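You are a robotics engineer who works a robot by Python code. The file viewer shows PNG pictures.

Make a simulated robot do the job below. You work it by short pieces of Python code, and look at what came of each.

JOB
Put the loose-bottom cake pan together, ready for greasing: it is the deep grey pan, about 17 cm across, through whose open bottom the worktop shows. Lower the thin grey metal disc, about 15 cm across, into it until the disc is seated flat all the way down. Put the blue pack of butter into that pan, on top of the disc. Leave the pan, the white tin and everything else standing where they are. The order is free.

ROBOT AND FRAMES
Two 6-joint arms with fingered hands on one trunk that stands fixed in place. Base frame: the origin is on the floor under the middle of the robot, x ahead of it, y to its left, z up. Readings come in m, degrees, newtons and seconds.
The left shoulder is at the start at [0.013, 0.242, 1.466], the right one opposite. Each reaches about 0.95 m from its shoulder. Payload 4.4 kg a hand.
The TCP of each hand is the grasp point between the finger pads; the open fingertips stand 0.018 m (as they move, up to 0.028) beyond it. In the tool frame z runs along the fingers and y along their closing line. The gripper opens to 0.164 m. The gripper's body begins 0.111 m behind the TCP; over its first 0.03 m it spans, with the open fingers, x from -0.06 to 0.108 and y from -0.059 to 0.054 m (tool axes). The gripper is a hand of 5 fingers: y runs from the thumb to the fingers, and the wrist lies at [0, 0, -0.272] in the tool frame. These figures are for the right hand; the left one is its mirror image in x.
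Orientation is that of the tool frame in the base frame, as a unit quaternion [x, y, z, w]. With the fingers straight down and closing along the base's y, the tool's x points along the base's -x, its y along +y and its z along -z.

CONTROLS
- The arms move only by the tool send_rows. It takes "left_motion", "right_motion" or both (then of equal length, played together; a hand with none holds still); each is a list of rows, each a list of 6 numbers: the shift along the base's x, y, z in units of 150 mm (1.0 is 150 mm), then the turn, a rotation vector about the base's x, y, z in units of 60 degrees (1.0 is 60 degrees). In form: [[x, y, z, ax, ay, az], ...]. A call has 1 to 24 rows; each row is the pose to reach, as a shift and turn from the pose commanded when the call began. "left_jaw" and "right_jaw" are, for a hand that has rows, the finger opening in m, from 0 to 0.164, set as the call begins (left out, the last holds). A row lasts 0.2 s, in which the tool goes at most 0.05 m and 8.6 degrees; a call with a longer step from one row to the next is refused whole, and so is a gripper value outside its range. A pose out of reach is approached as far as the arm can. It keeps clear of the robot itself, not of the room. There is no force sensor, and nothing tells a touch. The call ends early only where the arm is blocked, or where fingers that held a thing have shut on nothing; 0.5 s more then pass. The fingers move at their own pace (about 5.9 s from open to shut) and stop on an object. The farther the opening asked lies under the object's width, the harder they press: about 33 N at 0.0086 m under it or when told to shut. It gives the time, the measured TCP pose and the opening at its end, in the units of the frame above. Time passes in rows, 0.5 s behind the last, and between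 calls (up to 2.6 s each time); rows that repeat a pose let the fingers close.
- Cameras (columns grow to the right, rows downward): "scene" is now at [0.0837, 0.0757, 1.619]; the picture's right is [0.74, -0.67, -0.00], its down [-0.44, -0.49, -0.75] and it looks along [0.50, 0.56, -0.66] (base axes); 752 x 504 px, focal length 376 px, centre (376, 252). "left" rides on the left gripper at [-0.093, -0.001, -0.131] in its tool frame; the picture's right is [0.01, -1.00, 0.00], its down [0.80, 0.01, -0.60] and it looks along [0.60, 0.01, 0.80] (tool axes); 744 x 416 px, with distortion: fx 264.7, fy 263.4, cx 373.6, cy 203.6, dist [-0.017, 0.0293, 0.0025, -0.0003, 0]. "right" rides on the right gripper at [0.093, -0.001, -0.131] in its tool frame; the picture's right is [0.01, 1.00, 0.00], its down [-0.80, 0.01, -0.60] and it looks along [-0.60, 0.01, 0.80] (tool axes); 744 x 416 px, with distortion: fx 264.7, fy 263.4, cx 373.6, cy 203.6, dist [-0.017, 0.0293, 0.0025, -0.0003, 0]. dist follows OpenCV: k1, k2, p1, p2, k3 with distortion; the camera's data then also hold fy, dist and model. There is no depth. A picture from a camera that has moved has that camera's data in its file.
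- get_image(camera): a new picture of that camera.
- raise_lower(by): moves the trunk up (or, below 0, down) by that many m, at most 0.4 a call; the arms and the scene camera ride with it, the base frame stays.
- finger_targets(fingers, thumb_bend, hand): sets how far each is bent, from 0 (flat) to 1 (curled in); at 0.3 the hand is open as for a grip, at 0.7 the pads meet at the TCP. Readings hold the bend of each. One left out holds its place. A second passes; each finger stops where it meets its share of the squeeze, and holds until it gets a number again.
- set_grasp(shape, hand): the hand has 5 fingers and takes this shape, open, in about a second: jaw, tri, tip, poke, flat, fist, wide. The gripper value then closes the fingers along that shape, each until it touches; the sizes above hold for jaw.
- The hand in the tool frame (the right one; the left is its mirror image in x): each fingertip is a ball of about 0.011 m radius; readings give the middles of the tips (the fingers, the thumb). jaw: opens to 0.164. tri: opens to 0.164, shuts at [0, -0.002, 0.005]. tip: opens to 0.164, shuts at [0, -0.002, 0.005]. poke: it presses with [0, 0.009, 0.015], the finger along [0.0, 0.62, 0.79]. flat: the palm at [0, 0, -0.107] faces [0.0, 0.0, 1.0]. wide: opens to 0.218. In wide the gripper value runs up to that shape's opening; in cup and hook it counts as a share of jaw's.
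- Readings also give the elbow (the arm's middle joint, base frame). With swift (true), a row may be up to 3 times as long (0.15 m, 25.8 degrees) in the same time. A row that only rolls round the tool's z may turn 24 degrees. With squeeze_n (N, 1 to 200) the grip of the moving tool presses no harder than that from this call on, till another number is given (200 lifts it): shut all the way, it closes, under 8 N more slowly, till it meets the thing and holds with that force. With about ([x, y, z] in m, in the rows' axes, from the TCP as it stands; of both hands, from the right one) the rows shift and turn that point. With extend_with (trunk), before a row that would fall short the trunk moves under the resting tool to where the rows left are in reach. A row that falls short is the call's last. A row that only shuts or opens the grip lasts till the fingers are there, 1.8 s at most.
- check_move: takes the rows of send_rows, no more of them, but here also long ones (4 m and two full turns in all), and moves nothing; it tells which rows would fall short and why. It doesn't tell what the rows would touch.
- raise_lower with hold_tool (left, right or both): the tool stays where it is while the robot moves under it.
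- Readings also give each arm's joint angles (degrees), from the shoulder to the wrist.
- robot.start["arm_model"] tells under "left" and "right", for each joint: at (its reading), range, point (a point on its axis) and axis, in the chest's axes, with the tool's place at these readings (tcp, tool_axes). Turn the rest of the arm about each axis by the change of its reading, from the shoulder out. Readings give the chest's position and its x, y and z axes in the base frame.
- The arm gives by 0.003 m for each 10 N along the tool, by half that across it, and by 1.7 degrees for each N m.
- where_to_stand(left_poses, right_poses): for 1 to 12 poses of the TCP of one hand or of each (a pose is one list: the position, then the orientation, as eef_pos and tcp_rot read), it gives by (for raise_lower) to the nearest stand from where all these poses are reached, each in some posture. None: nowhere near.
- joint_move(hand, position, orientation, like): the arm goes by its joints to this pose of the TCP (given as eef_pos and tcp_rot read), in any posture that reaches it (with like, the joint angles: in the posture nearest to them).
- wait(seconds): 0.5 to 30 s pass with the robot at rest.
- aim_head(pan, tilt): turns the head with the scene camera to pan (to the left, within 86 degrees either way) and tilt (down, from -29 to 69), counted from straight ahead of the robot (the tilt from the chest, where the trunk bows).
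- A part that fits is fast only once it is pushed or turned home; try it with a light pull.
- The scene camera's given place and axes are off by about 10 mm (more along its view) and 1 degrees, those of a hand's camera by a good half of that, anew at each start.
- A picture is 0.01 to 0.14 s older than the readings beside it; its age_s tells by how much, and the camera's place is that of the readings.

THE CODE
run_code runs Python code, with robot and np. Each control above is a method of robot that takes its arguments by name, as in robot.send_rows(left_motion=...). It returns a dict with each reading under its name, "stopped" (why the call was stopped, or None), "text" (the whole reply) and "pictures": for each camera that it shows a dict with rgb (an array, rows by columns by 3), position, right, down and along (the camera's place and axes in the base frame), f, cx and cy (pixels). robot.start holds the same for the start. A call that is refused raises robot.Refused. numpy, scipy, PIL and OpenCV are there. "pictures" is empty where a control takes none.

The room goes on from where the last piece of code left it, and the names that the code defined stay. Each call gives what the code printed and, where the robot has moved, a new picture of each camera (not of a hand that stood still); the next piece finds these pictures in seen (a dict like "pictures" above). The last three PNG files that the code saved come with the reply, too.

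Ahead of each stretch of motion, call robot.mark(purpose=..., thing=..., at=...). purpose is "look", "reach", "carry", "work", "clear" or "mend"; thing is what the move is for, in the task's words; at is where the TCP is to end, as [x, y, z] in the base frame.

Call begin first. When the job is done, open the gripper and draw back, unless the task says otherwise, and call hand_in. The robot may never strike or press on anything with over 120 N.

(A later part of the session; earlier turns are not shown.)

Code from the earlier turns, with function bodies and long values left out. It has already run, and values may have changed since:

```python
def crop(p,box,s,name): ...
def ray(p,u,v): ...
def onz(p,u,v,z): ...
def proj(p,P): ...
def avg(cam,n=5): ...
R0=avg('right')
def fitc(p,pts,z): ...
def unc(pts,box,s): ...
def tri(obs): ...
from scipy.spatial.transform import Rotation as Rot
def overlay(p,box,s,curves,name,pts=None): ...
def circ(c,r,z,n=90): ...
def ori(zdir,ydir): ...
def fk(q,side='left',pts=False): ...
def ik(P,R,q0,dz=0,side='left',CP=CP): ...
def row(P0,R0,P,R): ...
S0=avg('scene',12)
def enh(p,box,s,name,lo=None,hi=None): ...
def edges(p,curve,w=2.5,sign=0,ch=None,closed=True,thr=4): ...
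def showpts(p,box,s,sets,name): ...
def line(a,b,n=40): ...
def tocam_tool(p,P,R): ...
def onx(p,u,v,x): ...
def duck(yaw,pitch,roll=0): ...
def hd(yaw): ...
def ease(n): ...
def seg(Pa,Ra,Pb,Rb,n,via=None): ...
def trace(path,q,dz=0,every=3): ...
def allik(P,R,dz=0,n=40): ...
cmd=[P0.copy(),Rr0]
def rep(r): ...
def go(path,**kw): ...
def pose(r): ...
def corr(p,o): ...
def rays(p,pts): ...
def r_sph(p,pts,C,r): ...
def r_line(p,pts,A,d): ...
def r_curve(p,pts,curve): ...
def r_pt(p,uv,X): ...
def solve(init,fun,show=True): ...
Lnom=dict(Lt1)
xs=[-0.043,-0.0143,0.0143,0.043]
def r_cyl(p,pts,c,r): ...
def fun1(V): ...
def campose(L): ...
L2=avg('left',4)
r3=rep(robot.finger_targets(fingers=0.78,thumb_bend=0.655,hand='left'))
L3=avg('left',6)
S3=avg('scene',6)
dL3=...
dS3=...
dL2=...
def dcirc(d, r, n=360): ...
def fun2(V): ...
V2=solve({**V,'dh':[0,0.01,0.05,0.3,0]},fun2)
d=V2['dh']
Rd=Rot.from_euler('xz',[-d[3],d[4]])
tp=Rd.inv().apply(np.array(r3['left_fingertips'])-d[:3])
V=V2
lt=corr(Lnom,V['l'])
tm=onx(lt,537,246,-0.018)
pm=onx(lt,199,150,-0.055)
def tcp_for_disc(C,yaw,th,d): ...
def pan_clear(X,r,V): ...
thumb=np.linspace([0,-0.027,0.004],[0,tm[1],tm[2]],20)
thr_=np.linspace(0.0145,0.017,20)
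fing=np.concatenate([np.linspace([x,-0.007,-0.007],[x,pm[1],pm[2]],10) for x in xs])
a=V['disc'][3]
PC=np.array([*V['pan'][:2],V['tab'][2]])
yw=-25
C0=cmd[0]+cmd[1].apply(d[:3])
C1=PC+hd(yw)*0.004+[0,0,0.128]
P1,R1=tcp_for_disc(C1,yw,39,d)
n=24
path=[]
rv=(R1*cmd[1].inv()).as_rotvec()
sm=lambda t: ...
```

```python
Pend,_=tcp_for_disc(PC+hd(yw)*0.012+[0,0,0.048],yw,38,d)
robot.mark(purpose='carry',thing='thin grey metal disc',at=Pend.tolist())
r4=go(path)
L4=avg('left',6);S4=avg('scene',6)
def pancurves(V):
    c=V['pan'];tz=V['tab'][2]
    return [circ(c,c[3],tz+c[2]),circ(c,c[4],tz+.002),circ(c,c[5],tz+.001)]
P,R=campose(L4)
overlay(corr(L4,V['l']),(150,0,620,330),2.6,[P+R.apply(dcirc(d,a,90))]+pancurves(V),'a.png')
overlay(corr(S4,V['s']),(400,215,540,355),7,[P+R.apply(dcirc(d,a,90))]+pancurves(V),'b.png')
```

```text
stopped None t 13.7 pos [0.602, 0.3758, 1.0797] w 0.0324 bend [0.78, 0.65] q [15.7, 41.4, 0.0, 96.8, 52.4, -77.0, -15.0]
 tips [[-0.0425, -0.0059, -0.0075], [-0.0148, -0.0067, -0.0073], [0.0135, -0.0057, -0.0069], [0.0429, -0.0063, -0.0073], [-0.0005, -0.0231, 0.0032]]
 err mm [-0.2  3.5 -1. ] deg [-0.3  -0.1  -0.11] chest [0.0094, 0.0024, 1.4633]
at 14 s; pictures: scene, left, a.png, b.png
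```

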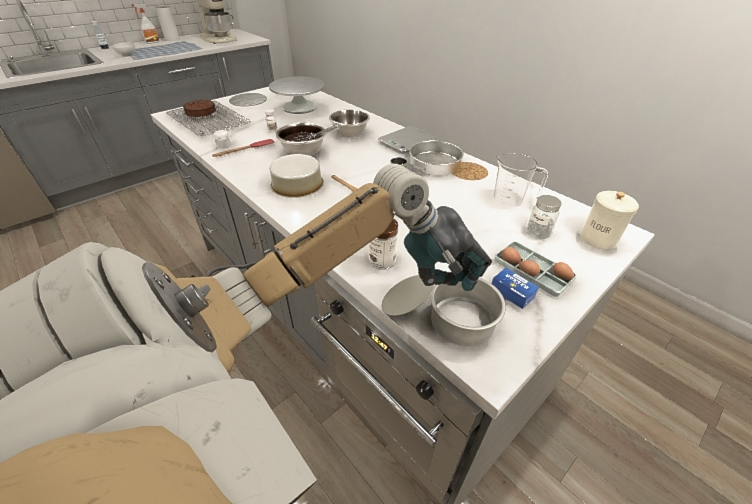

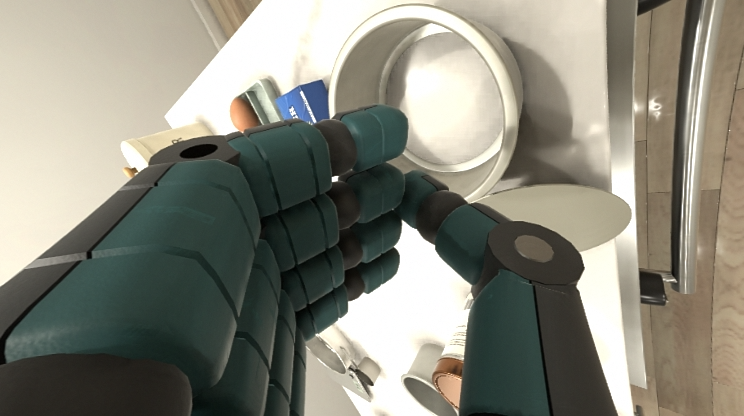

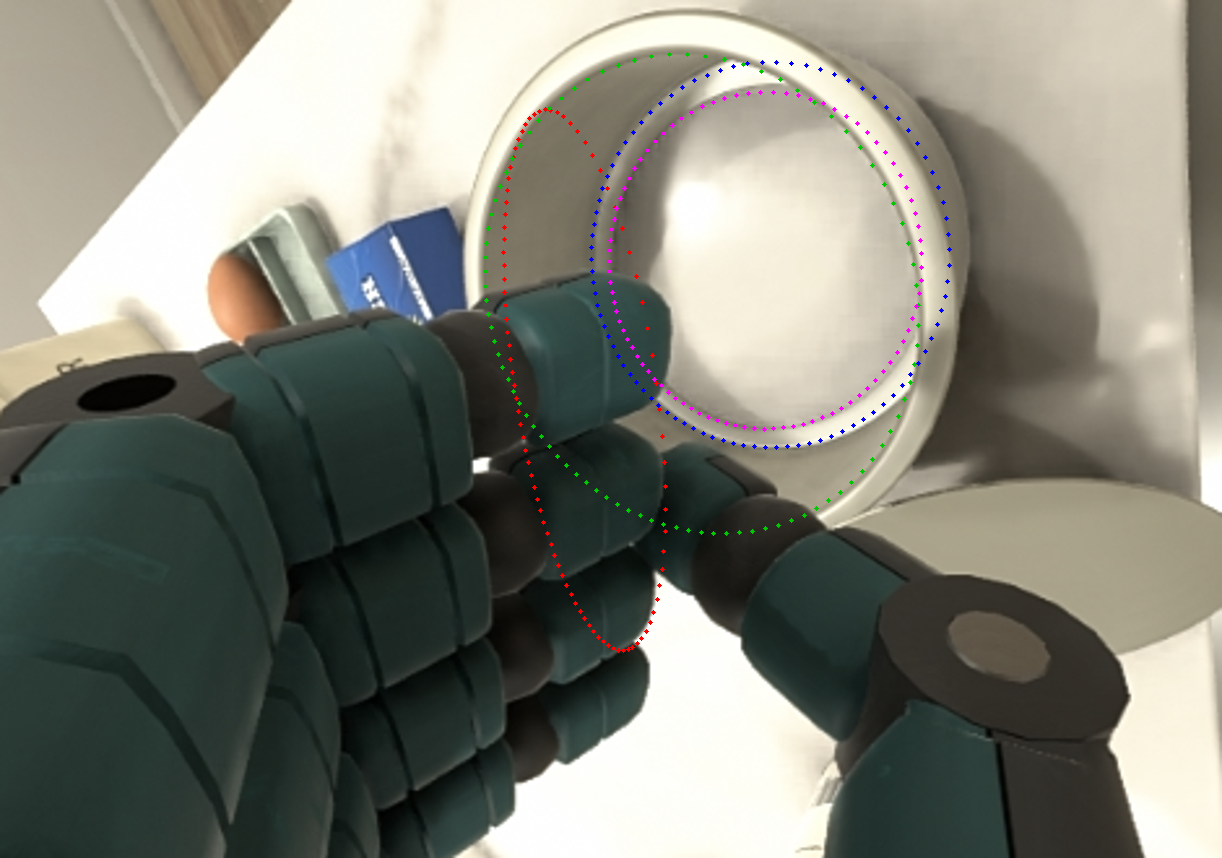

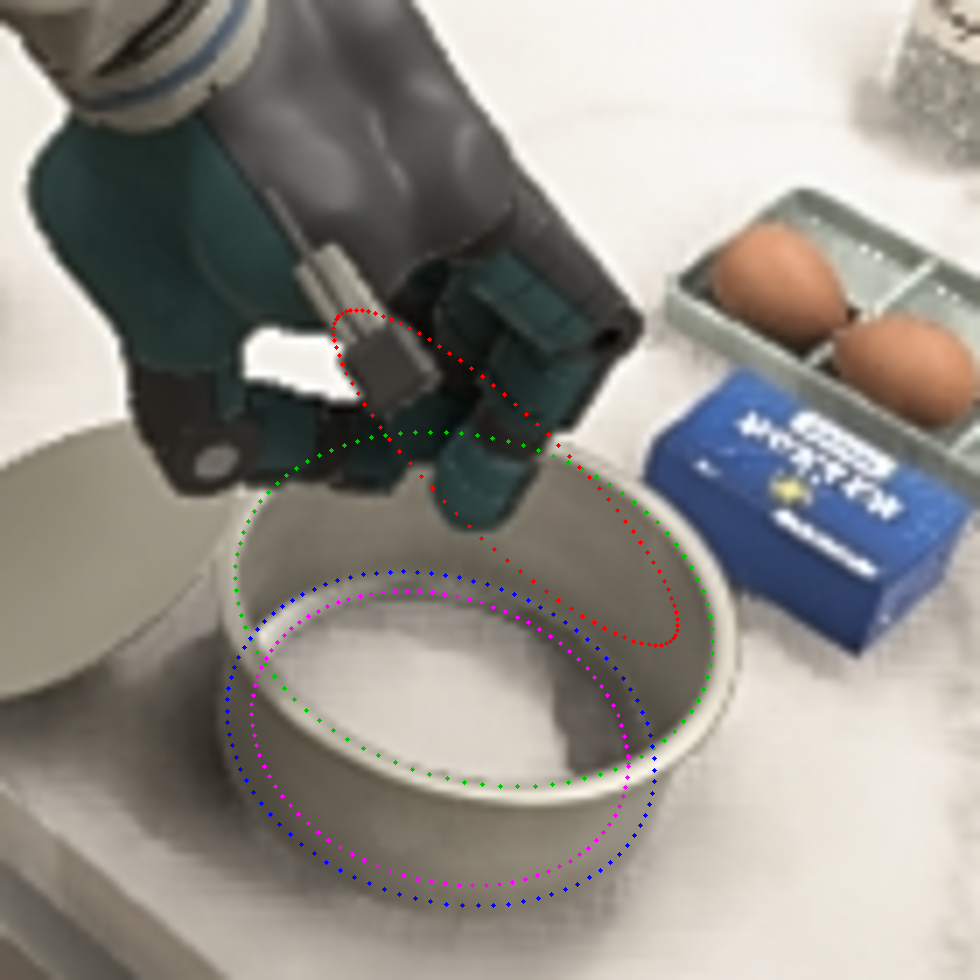

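```python
L5=avg('left',6);S5=avg('scene',10)
print(np.abs(L5['rgb']-L4['rgb']).max(),np.abs(S5['rgb']-S4['rgb']).max())
crop(S5,(350,215,520,355),7,'a.png')
crop(L5,(440,140,680,290),5,'b.png')
enh(S5,(370,262,450,332),13,'c.png',60,250)
```

```text
14.333333333333314 1.9000000000000057
at 14 s; pictures: a.png, b.png, c.png
```

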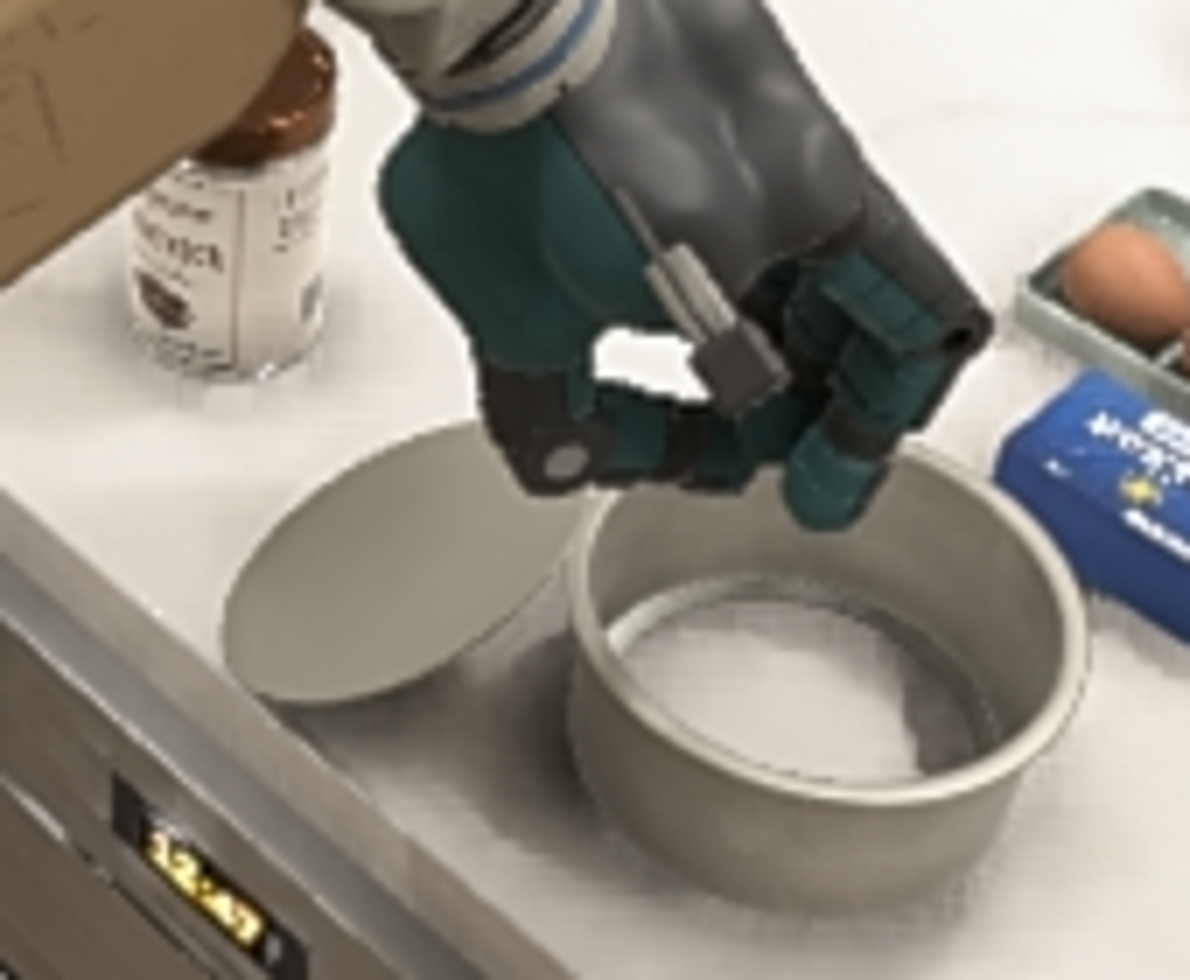

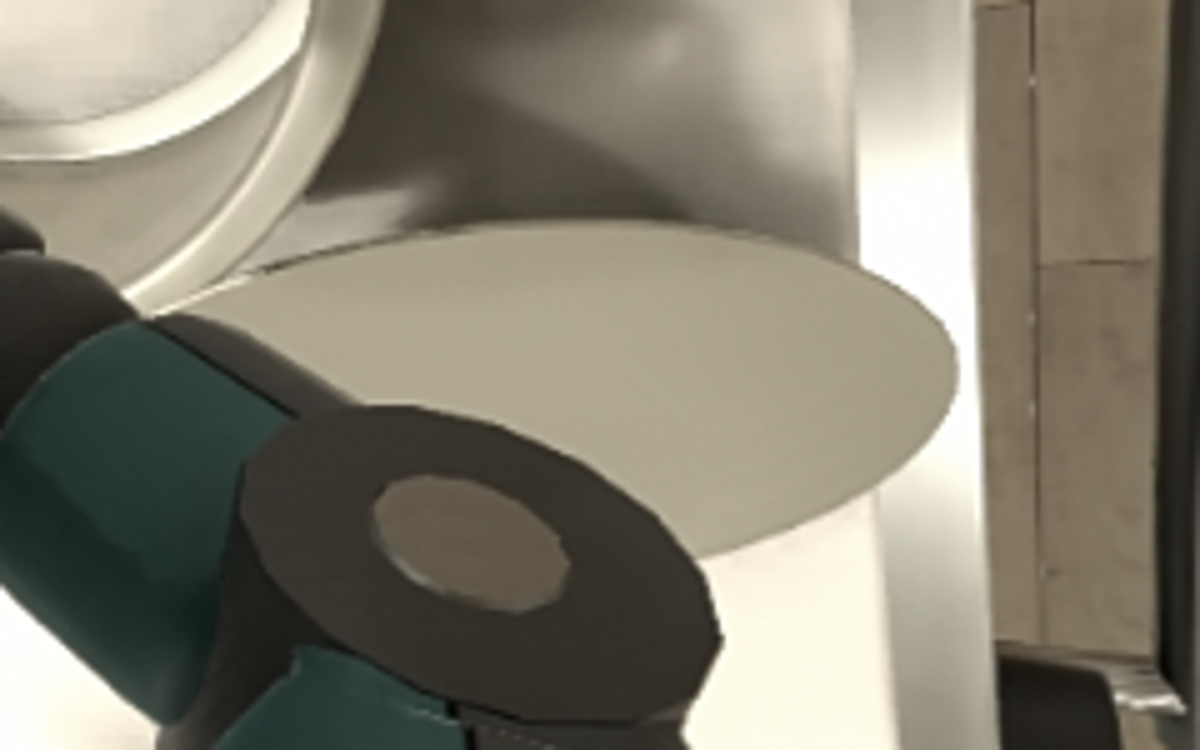

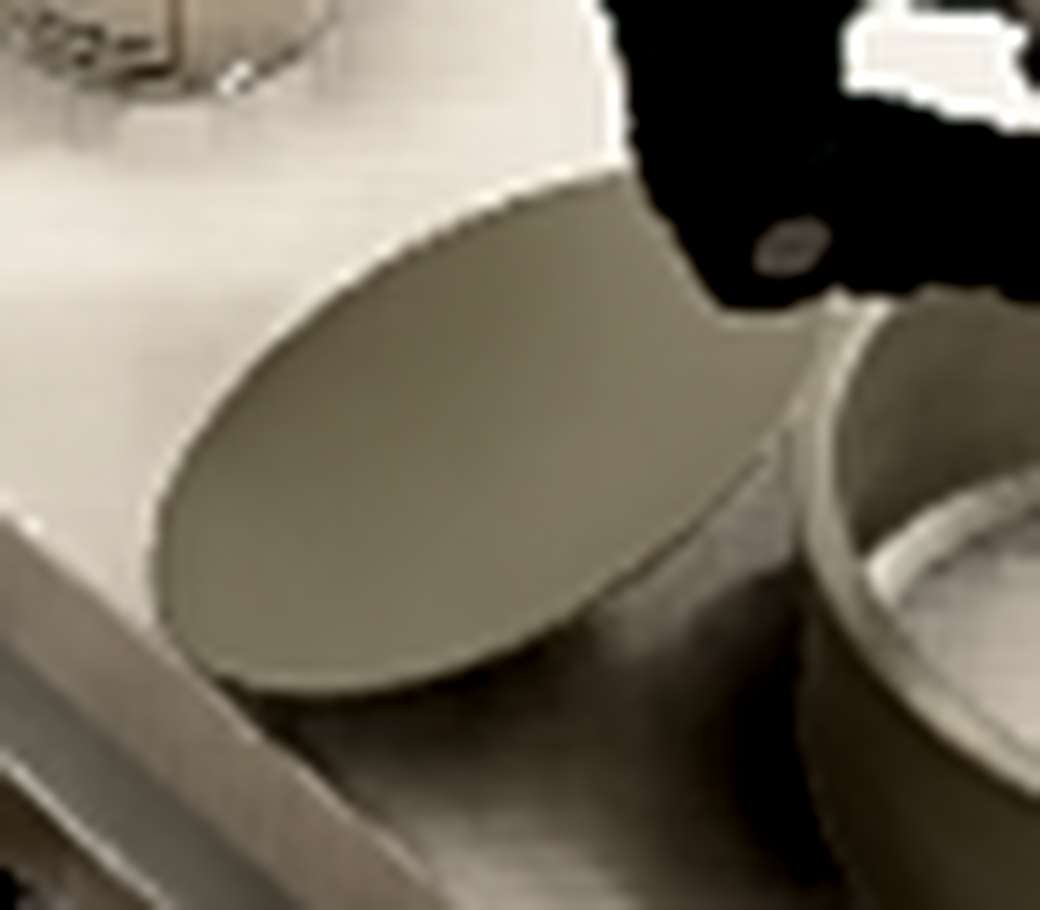

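```python
dL5=unc([(170,305),(260,268),(350,243),(470,223),(600,218),(720,228),(820,253),(900,288),(945,330),(959,372),(945,418),(900,468),(830,512),(720,553)],(440,140),5)
dS5=unc([(610,172),(520,192),(420,238),(320,305),(230,390),(170,490),(153,570),(175,640),(240,686),(340,698),(450,676),(560,622),(660,550),(740,475)],(370,262),13)
def wcirc(w,r,n=360):
    R=Rot.from_rotvec([w[3],w[4],0]);t=np.linspace(0,2*np.pi,n,endpoint=False)
    return w[:3]+R.apply(np.stack([r*np.cos(t),r*np.sin(t),0*t],1))
l5,s5=corr(L5,V['l']),corr(S5,V['s'])
f=lambda W:{'L':r_curve(l5,dL5,wcirc(W['w'],a,720)),'S':r_curve(s5,dS5,wcirc(W['w'],a))/.5}
for w0 in ([.56,.47,.94,-.4,-.3],[.56,.47,.95,-.8,-.1],[.55,.46,.96,.9,0.5]):
    W=solve({'w':w0},f);nrm=Rot.from_rotvec([*W['w'][3:],0]).apply([0,0,1]);X=wcirc(W['w'],a)
    print(nrm,np.degrees(np.arccos(nrm[2])),X[X[:,2].argmin()],X[X[:,2].argmax()],pan_clear(X,0,V))
```

```text
w [ 0.5605  0.4866  0.9485 -0.5145 -0.2192] +- [0.0003 0.0012 0.0018 0.0077 0.0082]
{'L': 0.55, 'S': 1.41}
[-0.20794381  0.48811112  0.84764786] 32.04324773197765 [0.53645534 0.54319487 0.91006254] [0.58445045 0.43005162 0.98698925] 0.007684775804606711
w [ 0.5605  0.4866  0.9485 -0.5145 -0.2192] +- [0.0003 0.0012 0.0018 0.0077 0.0082]
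{'L': 0.55, 'S': 1.41}
[-0.20794381  0.48811112  0.84764787] 32.04324751249043 [0.53645534 0.54319487 0.91006254] [0.58445045 0.43005162 0.98698925] 0.007684775062965551
w [0.5624 0.4948 0.9145 1.5036 0.0064] +- [0.0005 0.0011 0.0017 0.0128 0.0236]
{'L': 3.88, 'S': 7.49}
[ 0.00426555 -0.99773684  0.06710446] 86.15230651650303 [0.56215888 0.4899155  0.84216627] [0.56273715 0.49964757 0.98683001] 0.05555552839636075
at 14 s; pictures: none, as the robot has not moved
```

```python
enh(L5,(320,0,530,210),5,'a.png',90,255)
crop(L5,(150,50,350,160),6,'b.png')
enh(S5,(485,235,585,315),11,'c.png',0,255)
```

```text
at 14 s; pictures: a.png, b.png, c.png
```

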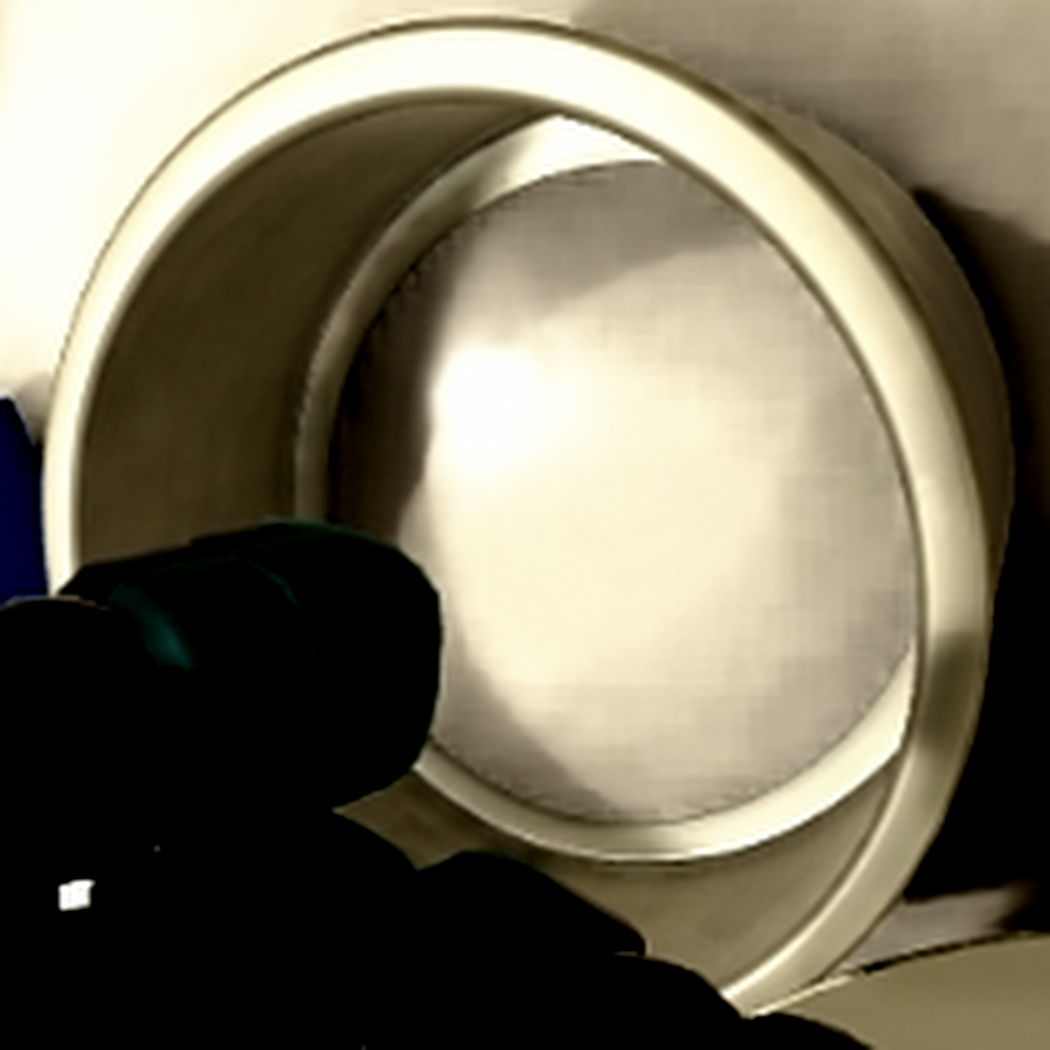

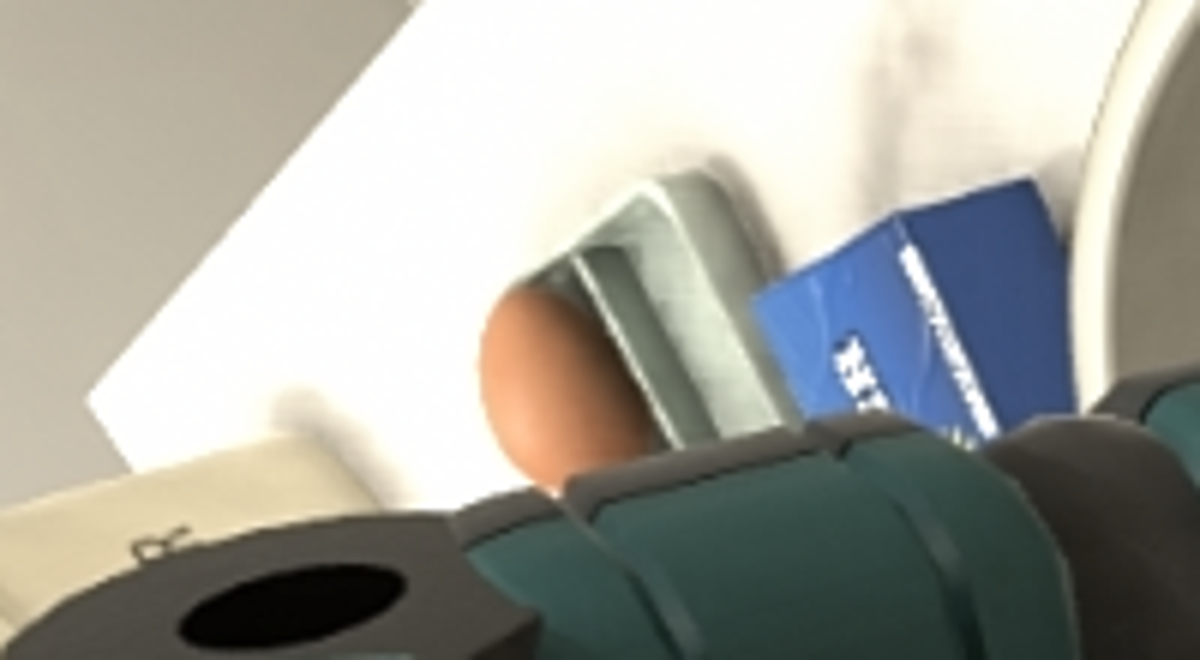

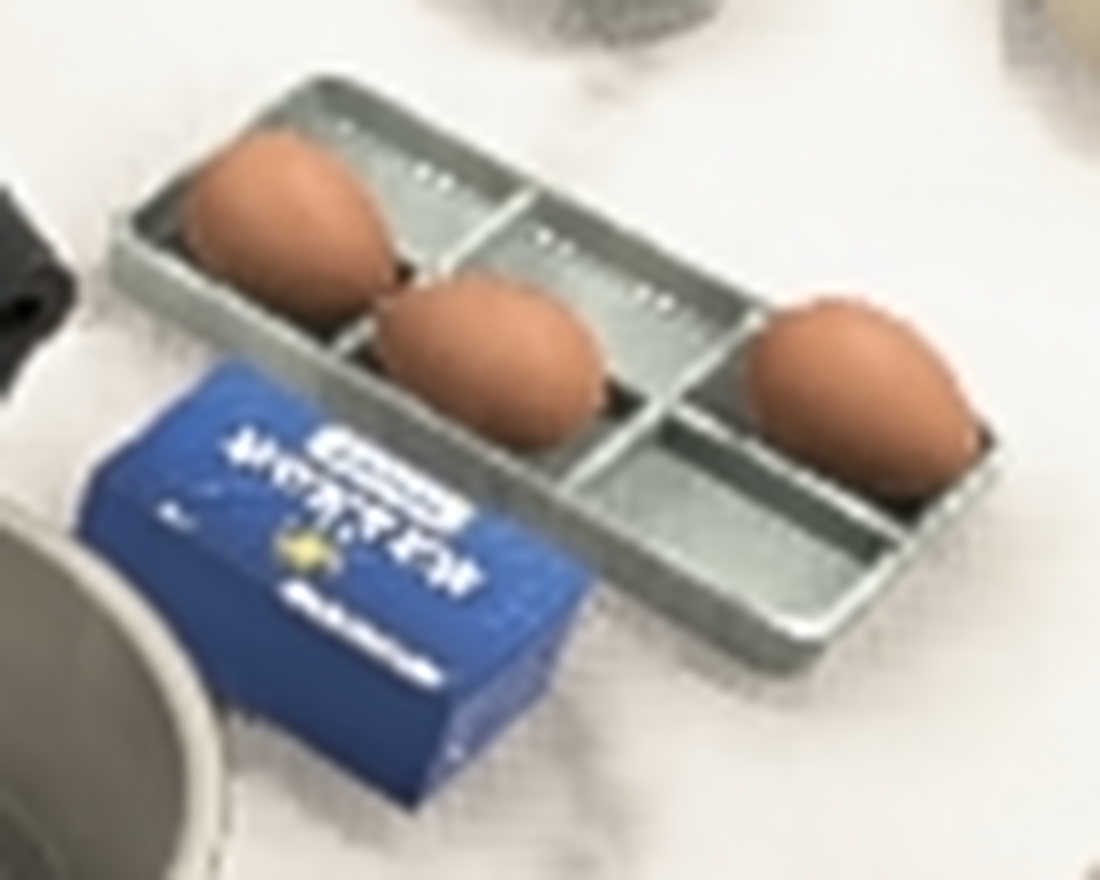

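```python
Z=(320,0)
rimL=unc([(78,540),(82,440),(115,330),(180,225),(270,148),(370,108),(460,100),(560,113),(660,158),(750,225),(830,320),(890,430),(918,540),(917,650),(900,760),(865,860),(805,935),(735,985)],Z,5)
rimoL=unc([(43,520),(55,380),(100,250),(180,145),(290,62),(400,20),(480,14),(580,30),(690,80),(790,160),(870,250),(940,370),(985,520),(988,640),(965,770),(910,885),(840,965)],Z,5)
wallL=unc([(296,500),(300,410),(325,315),(385,228),(460,163),(540,120),(425,778),(490,825),(570,855),(660,863),(750,848),(830,808),(890,758)],Z,5)
ledgeL=unc([(326,500),(332,420),(360,335),(415,258),(480,206),(560,172),(640,159),(435,745),(495,792),(570,819),(650,826),(730,810),(810,770),(870,712),(908,650)],Z,5)
outL=unc([(800,112),(880,165),(945,240),(990,330),(1012,430),(1010,520)],Z,5)
Ei5=edges(corr(S5,V['s']),circ(V['pan'],V['pan'][3],V['tab'][2]+V['pan'][2]),1.6,1);Ei5=Ei5[(Ei5[:,1]>293)|(Ei5[:,0]>484)]
bS={(-1,1,1):(97,468),(1,1,1):(235,358),(1,-1,1):(603,574),(-1,-1,1):(442,720),(-1,-1,0):(414,812),(1,-1,0):(560,675),(-1,1,0):(76,535)}
bL={(1,-1,1):(750,297),(-1,-1,1):(895,212),(-1,-1,0):(1031,176)}
def bc(b,k,tz): return np.array([b[0],b[1],tz])+Rot.from_rotvec([0,0,b[2]]).apply([k[0]*b[3]/2,k[1]*b[4]/2,k[2]*b[5]])
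sideL=unc([(410,12),(300,145),(200,266),(100,388)],(150,50),6)
def fun3(V):
    o=fun2(V);tx,ty,tz,ta=V['tab'];l=corr(corr(L5,V['l']),V['l5']);s=corr(corr(S5,V['s']),V['s5']);p=V['pan'];c=V['pan2'];r=V['disc'][3]
    o['p5']=np.r_[V['l5']/[.001,.001,.001,.003,.003,.003],V['s5']/[.001,.001,.001,.002,.002,.002]]
    o['rimL']=r_curve(l,rimL,circ(c,p[3],tz+p[2],720))/1;o['rimoL']=r_curve(l,rimoL,circ(c,V['ro'][0],tz+p[2],720))/1
    o['wallL']=r_curve(l,wallL,circ(c,p[4],tz+.0015,720))/.6;o['ledgeL']=r_curve(l,ledgeL,circ(c,p[5],tz+.001,720))/.6;o['outL']=r_curve(l,outL,circ(c,V['ro'][1],tz,720))
    o['rimS5']=r_curve(s,Ei5[::3],circ(c,p[3],tz+p[2],360))/.7
    o['wL']=r_curve(l,dL5,wcirc(V['w'],r,720))/.7;o['wS']=r_curve(s,dS5,wcirc(V['w'],r))/.6
    o['wz']=[(wcirc(V['w'],r)[:,2].min()-tz-0.0005)/0.0007]
    o['bS']=np.concatenate([r_pt(s,unc([v],(485,235),11),bc(V['b'],k,tz)) for k,v in bS.items()])/.7
    o['bL']=np.concatenate([r_pt(l,unc([v],(150,50),6),bc(V['b'],k,tz)) for k,v in bL.items()])/.7
    o['bR']=r_pt(corr(R0,V['r']),unc([(327,322)],(674,180),8),bc(V['b'],(1,-1,0),tz))
    o['sideL']=r_line(l,sideL,[tx,ty,tz],[np.cos(ta),-np.sin(ta),0])
    X=[V['fc'][0],ty-ta*(V['fc'][0]-tx),tz];o['fc']=np.r_[r_pt(l,unc([(88,402)],(150,50),6),X),r_pt(corr(S0,V['s']),(654.5,235),X)]
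    return o
V3=solve({**V,'l5':np.zeros(6),'s5':np.zeros(6),'pan2':V['pan'][:2],'ro':[.086,.0755],'w':[0.5605,0.4866,0.9485,-0.5145,-0.2192],'b':[.80,.33,0,.063,.1,.038],'fc':[1.34]},fun3)
w=V3['w'];nrm=Rot.from_rotvec([*w[3:],0]).apply([0,0,1]);X=wcirc(w,V3['disc'][3]);print(nrm,np.degrees(np.arccos(nrm[2])),X[X[:,2].argmin()],X[X[:,2].argmax()],np.hypot(*(X[:,:2]-V3['pan2']).T).min())
```

```text
s [-0.002  -0.0097 -0.0219 -0.002   0.008  -0.0084] +- [0.0033 0.0028 0.0045 0.0029 0.0036 0.0032]
l [ 0.     -0.0032  0.0118 -0.0079  0.0032  0.0057] +- [0.0008 0.0008 0.0012 0.0035 0.0018 0.0022]
r [-0.0001  0.0008  0.0021 -0.0001 -0.0018  0.0013] +- [0.0033 0.0029 0.0053 0.0054 0.0054 0.0053]
tab [ 0.5022  0.1668  0.9081 -0.0039] +- [0.0021 0.002  0.0022 0.0036]
dip [ 0.0483 -0.0175  0.0109] +- [0.0009 0.0011 0.0003]
tdip [-0.0488 -0.0177  0.0142] +- [0.0008 0.0012 0.0003]
rt [0.0115 0.0146] +- [0.0007 0.0006]
disc [0.6312 0.6491 1.0405 0.0728] +- [0.0014 0.0018 0.0009 0.0005]
tin [0.6328 0.6537 0.0401] +- [0.0025 0.003  0.0007]
up [0.6839 1.1821 0.0958] +- [0.0034 0.0073 0.0016]
pan [0.6315 0.36   0.0733 0.0781 0.0745 0.066 ] +- [0.0023 0.0014 0.0008 0.0006 0.0005 0.0005]
corner [0.497  2.2354 0.9072] +- [0.0063 0.0216 0.003 ]
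spat [0.5368 1.5889 0.9123] +- [0.0042 0.0135 0.0039]
brush [0.8097 1.1292 0.9102] +- [0.0055 0.0093 0.0035]
whisk [0.9221 1.2278 1.0426] +- [0.0061 0.0094 0.0024]
dh [0.0022 0.0042 0.0608 0.3061 0.0023] +- [0.0009 0.0008 0.0023 0.0041 0.0075]
l5 [ 0.0014 -0.001   0.0003 -0.0018 -0.0094 -0.001 ] +- [0.0016 0.0013 0.001  0.0027 0.0032 0.0026]
s5 [ 0.0001 -0.0003  0.0001  0.0003 -0.0002  0.0007] +- [0.0009 0.001  0.001  0.0015 0.0014 0.002 ]
pan2 [0.6312 0.3596] +- [0.002  0.0014]
ro [0.0864 0.0772] +- [0.0007 0.0007]
w [ 0.5636  0.4876  0.9471 -0.5035 -0.2385] +- [0.0017 0.0018 0.0022 0.0066 0.0081]
b [ 0.8058  0.3294 -0.0221  0.0596  0.0989  0.0375] +- [0.0032 0.0019 0.0143 0.0019 0.0019 0.0015]
fc [1.3613] +- [0.0097]
{'ps': 1.11, 'pl': 1.05, 'pr': 0.22, 'ta': 0.78, 'dip': 0.71, 'tdip': 0.53, 'tipf': 0.28, 'ttip': 0.55, 'rt': 0.39, 'discL': 0.92, 'discS': 0.42, 'tinL': 0.53, 'tinS': 0.6, 'tins': 0.44, 'upL': 0.44, 'upS': 0.23, 'corner': 0.7, 'spat': 0.04, 'brush': 0.4, 'whisk': 0.15, 'cz': 0.43, 'edgeL': 0.64, 'edgeS': 0.16, 'sideS': 0.23, 'sideR': 0.21, 'tipS': 0.68, 'rim': 0.52, 'wallb': 0.3, 'outb': 1.09, 'ledge': 0.24, 'dL2': 1.04, 'dL3': 0.33, 'dS3': 0.45, 'p5': 1.06, 'rimL': 0.61, 'rimoL': 0.9, 'wallL': 0.73, 'ledgeL': 0.56, 'outL': 0.44, 'rimS5': 0.46, 'wL': 0.3, 'wS': 0.51, 'wz': 0.08, 'bS': 1.8, 'bL': 0.56, 'bR': 0.12, 'sideL': 0.08, 'fc': 0.65}
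[-0.22635606  0.47783096  0.84878767] 31.91994654634278 [0.53751037 0.54358226 0.90861971] [0.58959541 0.43156957 0.98556816] 0.0830026591235643
at 14 s; pictures: none, as the robot has not moved
```

```python
V=V3;a=V['disc'][3];tz=V['tab'][2];PC=np.array([*V['pan2'],tz])
def pan_clear(X,r,V=None,c2=None):
    c2=PC if c2 is None else c2
    rho=np.hypot(X[:,0]-c2[0],X[:,1]-c2[1]);z=X[:,2]-tz
    b=np.hypot(np.maximum(np.abs(rho-0.0822)-0.002,0),z-0.0730)-0.0022
    wl=np.where(z<0.073,np.abs(0.0755+0.0036*z/0.073-rho)-0.001,1)
    return (np.minimum(b,wl)-r).min()
def hand(fy,ty,fz=0.007):
    py=np.interp(fy,[-0.007,0.011,0.036,0.065,0.093],[0.050,0.056,0.068,0.077,0.076]);pz=fz-np.sqrt(0.071**2-(py-fy)**2)
    my=-np.interp(-ty,[0.014,0.027,0.039,0.065,0.096],[0.052,0.0594,0.066,0.072,0.0675]);mz=0.003-np.sqrt(0.068**2-(my-ty)**2)
    H={}
    H['thumb']=(np.r_[np.linspace([0,ty,0.003],[0,my,mz],20),np.linspace([0,my,mz],[0,-0.035,-0.115],10)],np.r_[np.linspace(.0145,.017,20),np.full(10,.018)])
    F=np.concatenate([np.r_[np.linspace([x,fy,fz],[x,py,pz],20),np.linspace([x,py,pz],[x,0.04,-0.11],8)] for x in xs])
    H['fing']=(F,np.tile(np.r_[np.linspace(.0112,.013,20),np.full(8,.014)],4))
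    Bd=np.array([[x,y,z] for x in(-.04,.04) for y in(-.035,.03) for z in(-.13,-.16)]+[[-.093,0,-.135],[0,0,-.22],[0,0,-.272]])
    H['body']=(Bd,np.r_[np.full(8,.026),.022,.045,.06]);return H
def box_d(X,lo,hi): return np.linalg.norm(np.maximum(np.maximum(np.array(lo)-X,X-np.array(hi)),0),axis=1)
def disc_d(X,C,n):
    h=(X-C)@n;rho=np.linalg.norm(X-C-np.outer(h,n),axis=1);return np.hypot(h,np.maximum(rho-a,0))
def clear(path,H,disc=None):
    X0=np.concatenate([v[0] for v in H.values()]);r=np.concatenate([v[1] for v in H.values()]);o=[]
    for P,R in path:
        X=P+R.apply(X0)
        o.append([pan_clear(X,r),(box_d(X,[.499,.165,0],[1.4,2.3,tz])-r).min(),(box_d(X,[.42,.2,0],[.6,.85,.875])-r).min(),
          (np.hypot(np.maximum(np.hypot(*(X[:,:2]-V['tin'][:2]).T)-0.041,0),np.maximum(X[:,2]-1.04,0))-r).min(),(disc_d(X,*disc)-r).min() if disc else 1])
    return dict(zip(['pan','table','oven','tin','disc'],np.min(o,0).round(4).tolist()))
def side_grasp(w,phi,al=13,depth=0.026,gap=0.014):
    n=Rot.from_rotvec([*w[3:],0]).apply([0,0,1]);u=np.array([0,0,1])-n*n[2];u/=np.linalg.norm(u);s=np.cross(u,n)
    ee=np.cos(np.radians(phi))*s+np.sin(np.radians(phi))*u
    R=ori(-ee,n)*Rot.from_rotvec([np.radians(al),0,0])
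    P=w[:3]+ee*(a-depth)+n*gap-R.apply([0,-0.0014,-0.0023]);return P,R,ee,n
cmd[0]=(campose(L5)[0]+pose(r4)[0])/2;print(cmd[0],campose(L5)[0])
for phi in (5,10,15,20,25):
    P,R,ee,n=side_grasp(w,phi);Ppre=P+ee*0.06
    print(phi,P.round(3),R.apply([0,0,1]).round(2),clear(seg(Ppre,R,P,R,6),hand(.031,-.034),(w[:3],n)),clear([(P,R)],hand(-.0014,-.03,-.0023),(w[:3],n)))
phi=15;P,R,ee,n=side_grasp(w,phi);Ppre=P+ee*0.062
path=seg(cmd[0],cmd[1],Ppre,R,16,via=(0.45,0.39,1.09));print(clear(path,hand(.031,-.034),(w[:3],n)))
trace(path+seg(Ppre,R,P,R,3),r4['left_joint angles'],every=2)
print(robot.check_move(left_motion=[row(*cmd,*x) for x in path+seg(Ppre,R,P,R,3)])['text'])
print(np.degrees((R*cmd[1].inv()).magnitude()))
```

```text
[0.60233801 0.37564362 1.07980356] [0.60267602 0.37548724 1.07990711]
5 [0.522 0.473 0.962] [ 0.9   0.37 -0.24] {'pan': 0.0425, 'table': 0.0045, 'oven': 0.0308, 'tin': 0.1272, 'disc': 0.0045} {'pan': 0.025, 'table': 0.0066, 'oven': 0.0324, 'tin': 0.1486, 'disc': 0.0006}
10 [0.524 0.47  0.964] [ 0.86  0.43 -0.28] {'pan': 0.0407, 'table': 0.0077, 'oven': 0.0361, 'tin': 0.1313, 'disc': 0.0045} {'pan': 0.0208, 'table': 0.0097, 'oven': 0.0376, 'tin': 0.1531, 'disc': 0.0006}
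15 [0.526 0.468 0.966] [ 0.81  0.49 -0.32] {'pan': 0.0392, 'table': 0.0112, 'oven': 0.0413, 'tin': 0.1352, 'disc': 0.0045} {'pan': 0.017, 'table': 0.0131, 'oven': 0.0428, 'tin': 0.1573, 'disc': 0.0006}
20 [0.528 0.465 0.968] [ 0.76  0.54 -0.37] {'pan': 0.038, 'table': 0.015, 'oven': 0.0464, 'tin': 0.139, 'disc': 0.0045} {'pan': 0.0136, 'table': 0.0165, 'oven': 0.0478, 'tin': 0.1612, 'disc': 0.0006}
25 [0.531 0.463 0.97 ] [ 0.7   0.59 -0.41] {'pan': 0.0341, 'table': 0.0185, 'oven': 0.0513, 'tin': 0.1415, 'disc': 0.0045} {'pan': 0.0108, 'table': 0.0198, 'oven': 0.0527, 'tin': 0.1649, 'disc': 0.0006}
{'pan': 0.0541, 'table': 0.0275, 'oven': 0.0498, 'tin': 0.1909, 'disc': 0.0281}
   [0.578 0.378 1.081] [  9.8  42.4   0.  102.4  50.  -71.2  -6.9] 0.0 el [0.11 0.48 1.21] wr [0.42 0.43 1.3 ]
   [0.548 0.383 1.079] [  0.4  43.8   0.  111.3  44.3 -62.6   6.2] 0.0 el [0.05 0.49 1.21] wr [0.37 0.42 1.28]
   [0.518 0.389 1.072] [ -8.9  41.5   0.  118.1  32.2 -54.2  20.7] 0.0 el [-0.    0.48  1.2 ] wr [0.31 0.41 1.25]
   [0.495 0.396 1.059] [-16.   33.8   0.  121.1  16.2 -47.3  33.5] 0.0 el [-0.05  0.44  1.18] wr [0.27 0.38 1.21]
   [0.48  0.405 1.039] [-20.2  23.2   0.  119.6  -0.6 -40.3  44.9] 0.0 el [-0.08  0.38  1.15] wr [0.25 0.36 1.17]
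   [0.474 0.415 1.016] [-21.3  13.8   0.  114.7 -18.8 -33.5  60.2] 0.0 el [-0.09  0.32  1.14] wr [0.24 0.33 1.13]
   [0.474 0.423 0.993] [-20.    7.9   0.  108.1 -38.6 -29.8  80.4] 0.0 el [-0.08  0.29  1.13] wr [0.25 0.31 1.09]
   [0.477 0.43  0.974] [-17.9   4.9   0.  102.1 -54.2 -29.7  98.1] 0.0 el [-0.06  0.27  1.12] wr [0.26 0.3  1.06]
   [0.511 0.456 0.968] [-12.3  10.1   0.   96.1 -51.8 -30.8 101. ] 0.0 el [-0.03  0.3   1.12] wr [0.29 0.32 1.06]
   [0.526 0.468 0.966] [ -9.9  12.    0.   93.2 -51.1 -30.7 102.3] 0.0 el [-0.01  0.32  1.12] wr [0.31 0.33 1.05]
every row is in reach
left fingertips at the last pose, as now bent (base frame): [[0.545, 0.433, 0.986], [0.528, 0.451, 0.971], [0.511, 0.469, 0.957], [0.494, 0.487, 0.942], [0.528, 0.454, 0.946]]
87.72842782258076
at 14 s; pictures: scene
```

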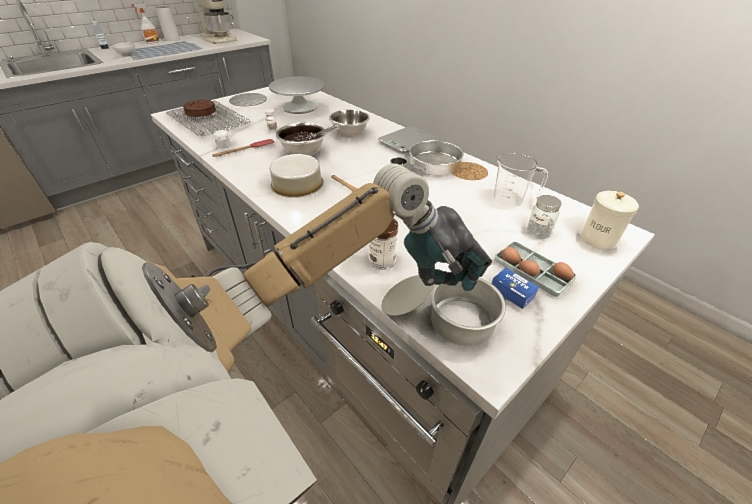

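```python
phi=17;Pg,Rg,ee,n=side_grasp(w,phi);Ppre=Pg+ee*0.06
path=seg(cmd[0],cmd[1],Ppre,Rg,16,via=(0.45,0.39,1.09))
robot.mark(purpose='mend',thing='thin grey metal disc',at=Pg.tolist())
r6=go(path,left_jaw=0.042)
L6=avg('left',6);S6=avg('scene',6);print(campose(L6)[0],cmd[0])
overlay(corr(L6,V['l']),(270,0,570,270),4,[wcirc(w,a,90),circ(PC,0.0864,tz+.0733)],'a.png')
```

```text
stopped None t 17.4 pos [0.4811, 0.4271, 0.9766] w 0.0406 bend [0.6, 0.6] q [-17.9, 3.3, 0.0, 103.8, -53.8, -32.0, 96.0]
 tips [[-0.0425, 0.0317, 0.007], [-0.0137, 0.0324, 0.0069], [0.014, 0.0321, 0.007], [0.0427, 0.0317, 0.0077], [0.0, -0.0353, 0.003]]
 err mm [-0.1 -1.5  0.8] deg [ 0.26 -0.29  0.03] chest [0.0075, 0.0005, 1.4635]
[0.48200755 0.426862   0.97729709] [0.48119971 0.42863372 0.97580547]
at 17 s; pictures: scene, left, a.png
```

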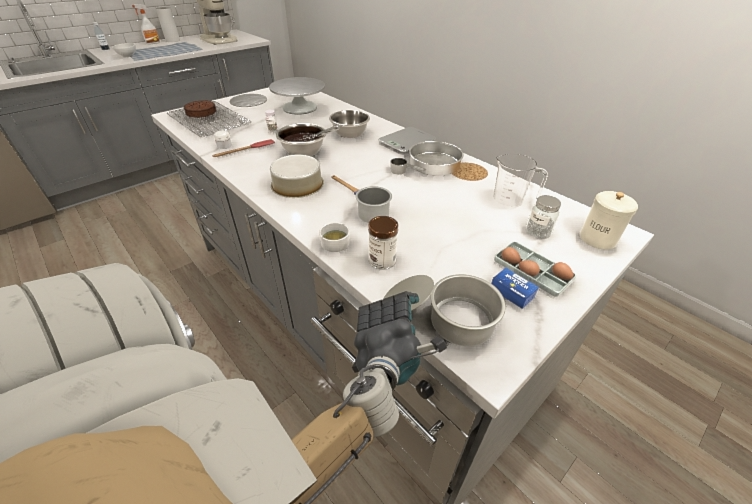

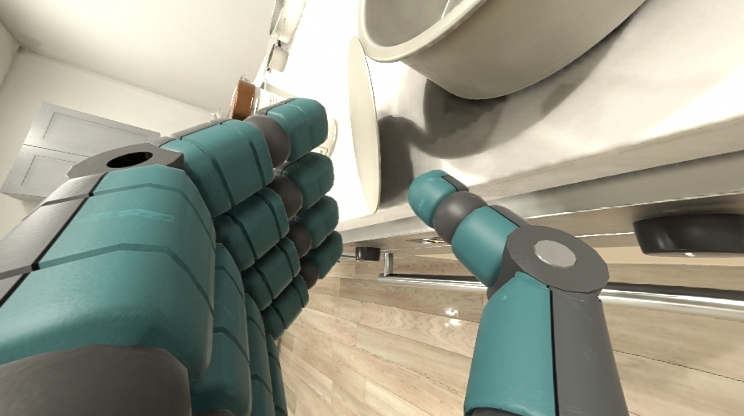

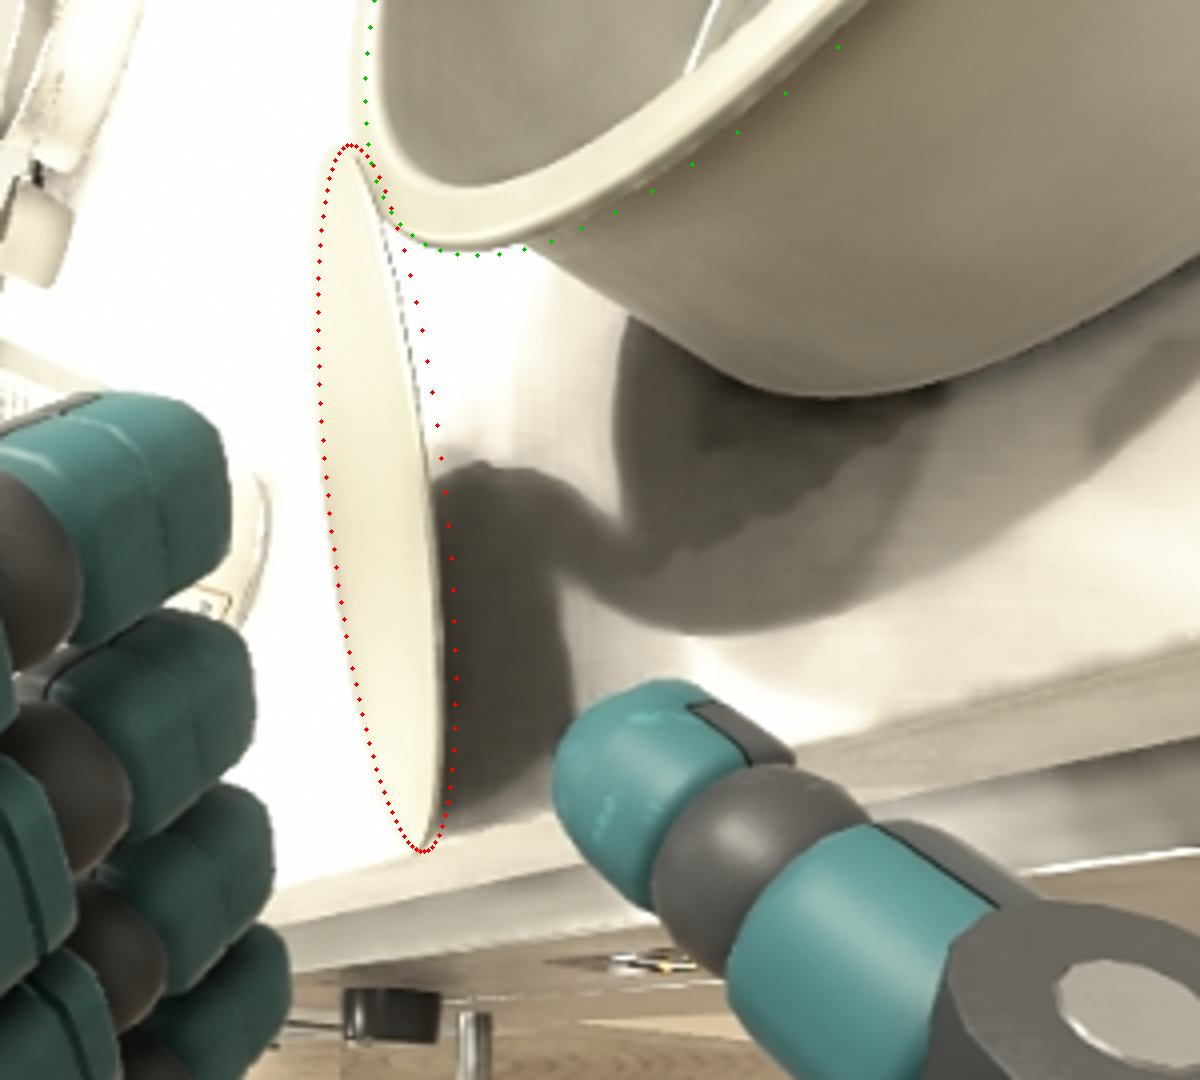

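```python
dL6=unc([(343,143),(322,170),(312,250),(314,380),(325,520),(343,650),(368,760),(395,825),(420,848),(437,820),(446,730),(444,600),(432,480),(412,350),(388,230),(366,170)],(270,0),4)
l6=corr(L6,V['l'])
W=solve({'w':w},lambda W:{'L':r_curve(l6,dL6,wcirc(W['w'],a,720))/.6,'p':(W['w']-w)/[.002,.002,.002,.015,.015]})
w6=W['w'];P6,R6=campose(L6)
Pg,Rg2,ee,n=side_grasp(w6,phi);print(np.degrees((Rg2*R6.inv()).as_rotvec()))
cmd[0],cmd[1]=P6,R6
path=seg(cmd[0],cmd[1],Pg,Rg2,7);print(clear(path,hand(.032,-.0353),(w6[:3],n)))
r7=go(path)
L7=avg('left',6);print(campose(L7)[0],cmd[0])
overlay(corr(L7,V['l']),(270,0,570,300),3.6,[wcirc(w6,a,90),circ(PC,0.0864,tz+.0733)],'a.png')
```

```text
w [ 0.564   0.4885  0.9485 -0.5058 -0.2417] +- [0.0006 0.0007 0.0005 0.0034 0.0033]
{'L': 0.42, 'p': 0.41}
[-0.73239685  0.24967579  0.19311718]
{'pan': 0.0405, 'table': 0.0136, 'oven': 0.0445, 'tin': 0.1355, 'disc': 0.0057}
stopped None t 19.4 pos [0.5245, 0.4686, 0.9669] w 0.0406 bend [0.6, 0.6] q [-10.7, 11.6, 0.0, 96.4, -47.0, -34.0, 98.7]
 tips [[-0.0425, 0.0317, 0.007], [-0.0137, 0.0324, 0.0069], [0.014, 0.0321, 0.007], [0.0427, 0.0317, 0.0077], [0.0, -0.0353, 0.003]]
 err mm [-2.7  1.  -1.1] deg [-0.74  0.25 -0.23] chest [0.0077, 0.0001, 1.4644]
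[0.52523327 0.46757523 0.96839795] [0.52717787 0.46755201 0.96795738]
at 19 s; pictures: scene, left, a.png
```

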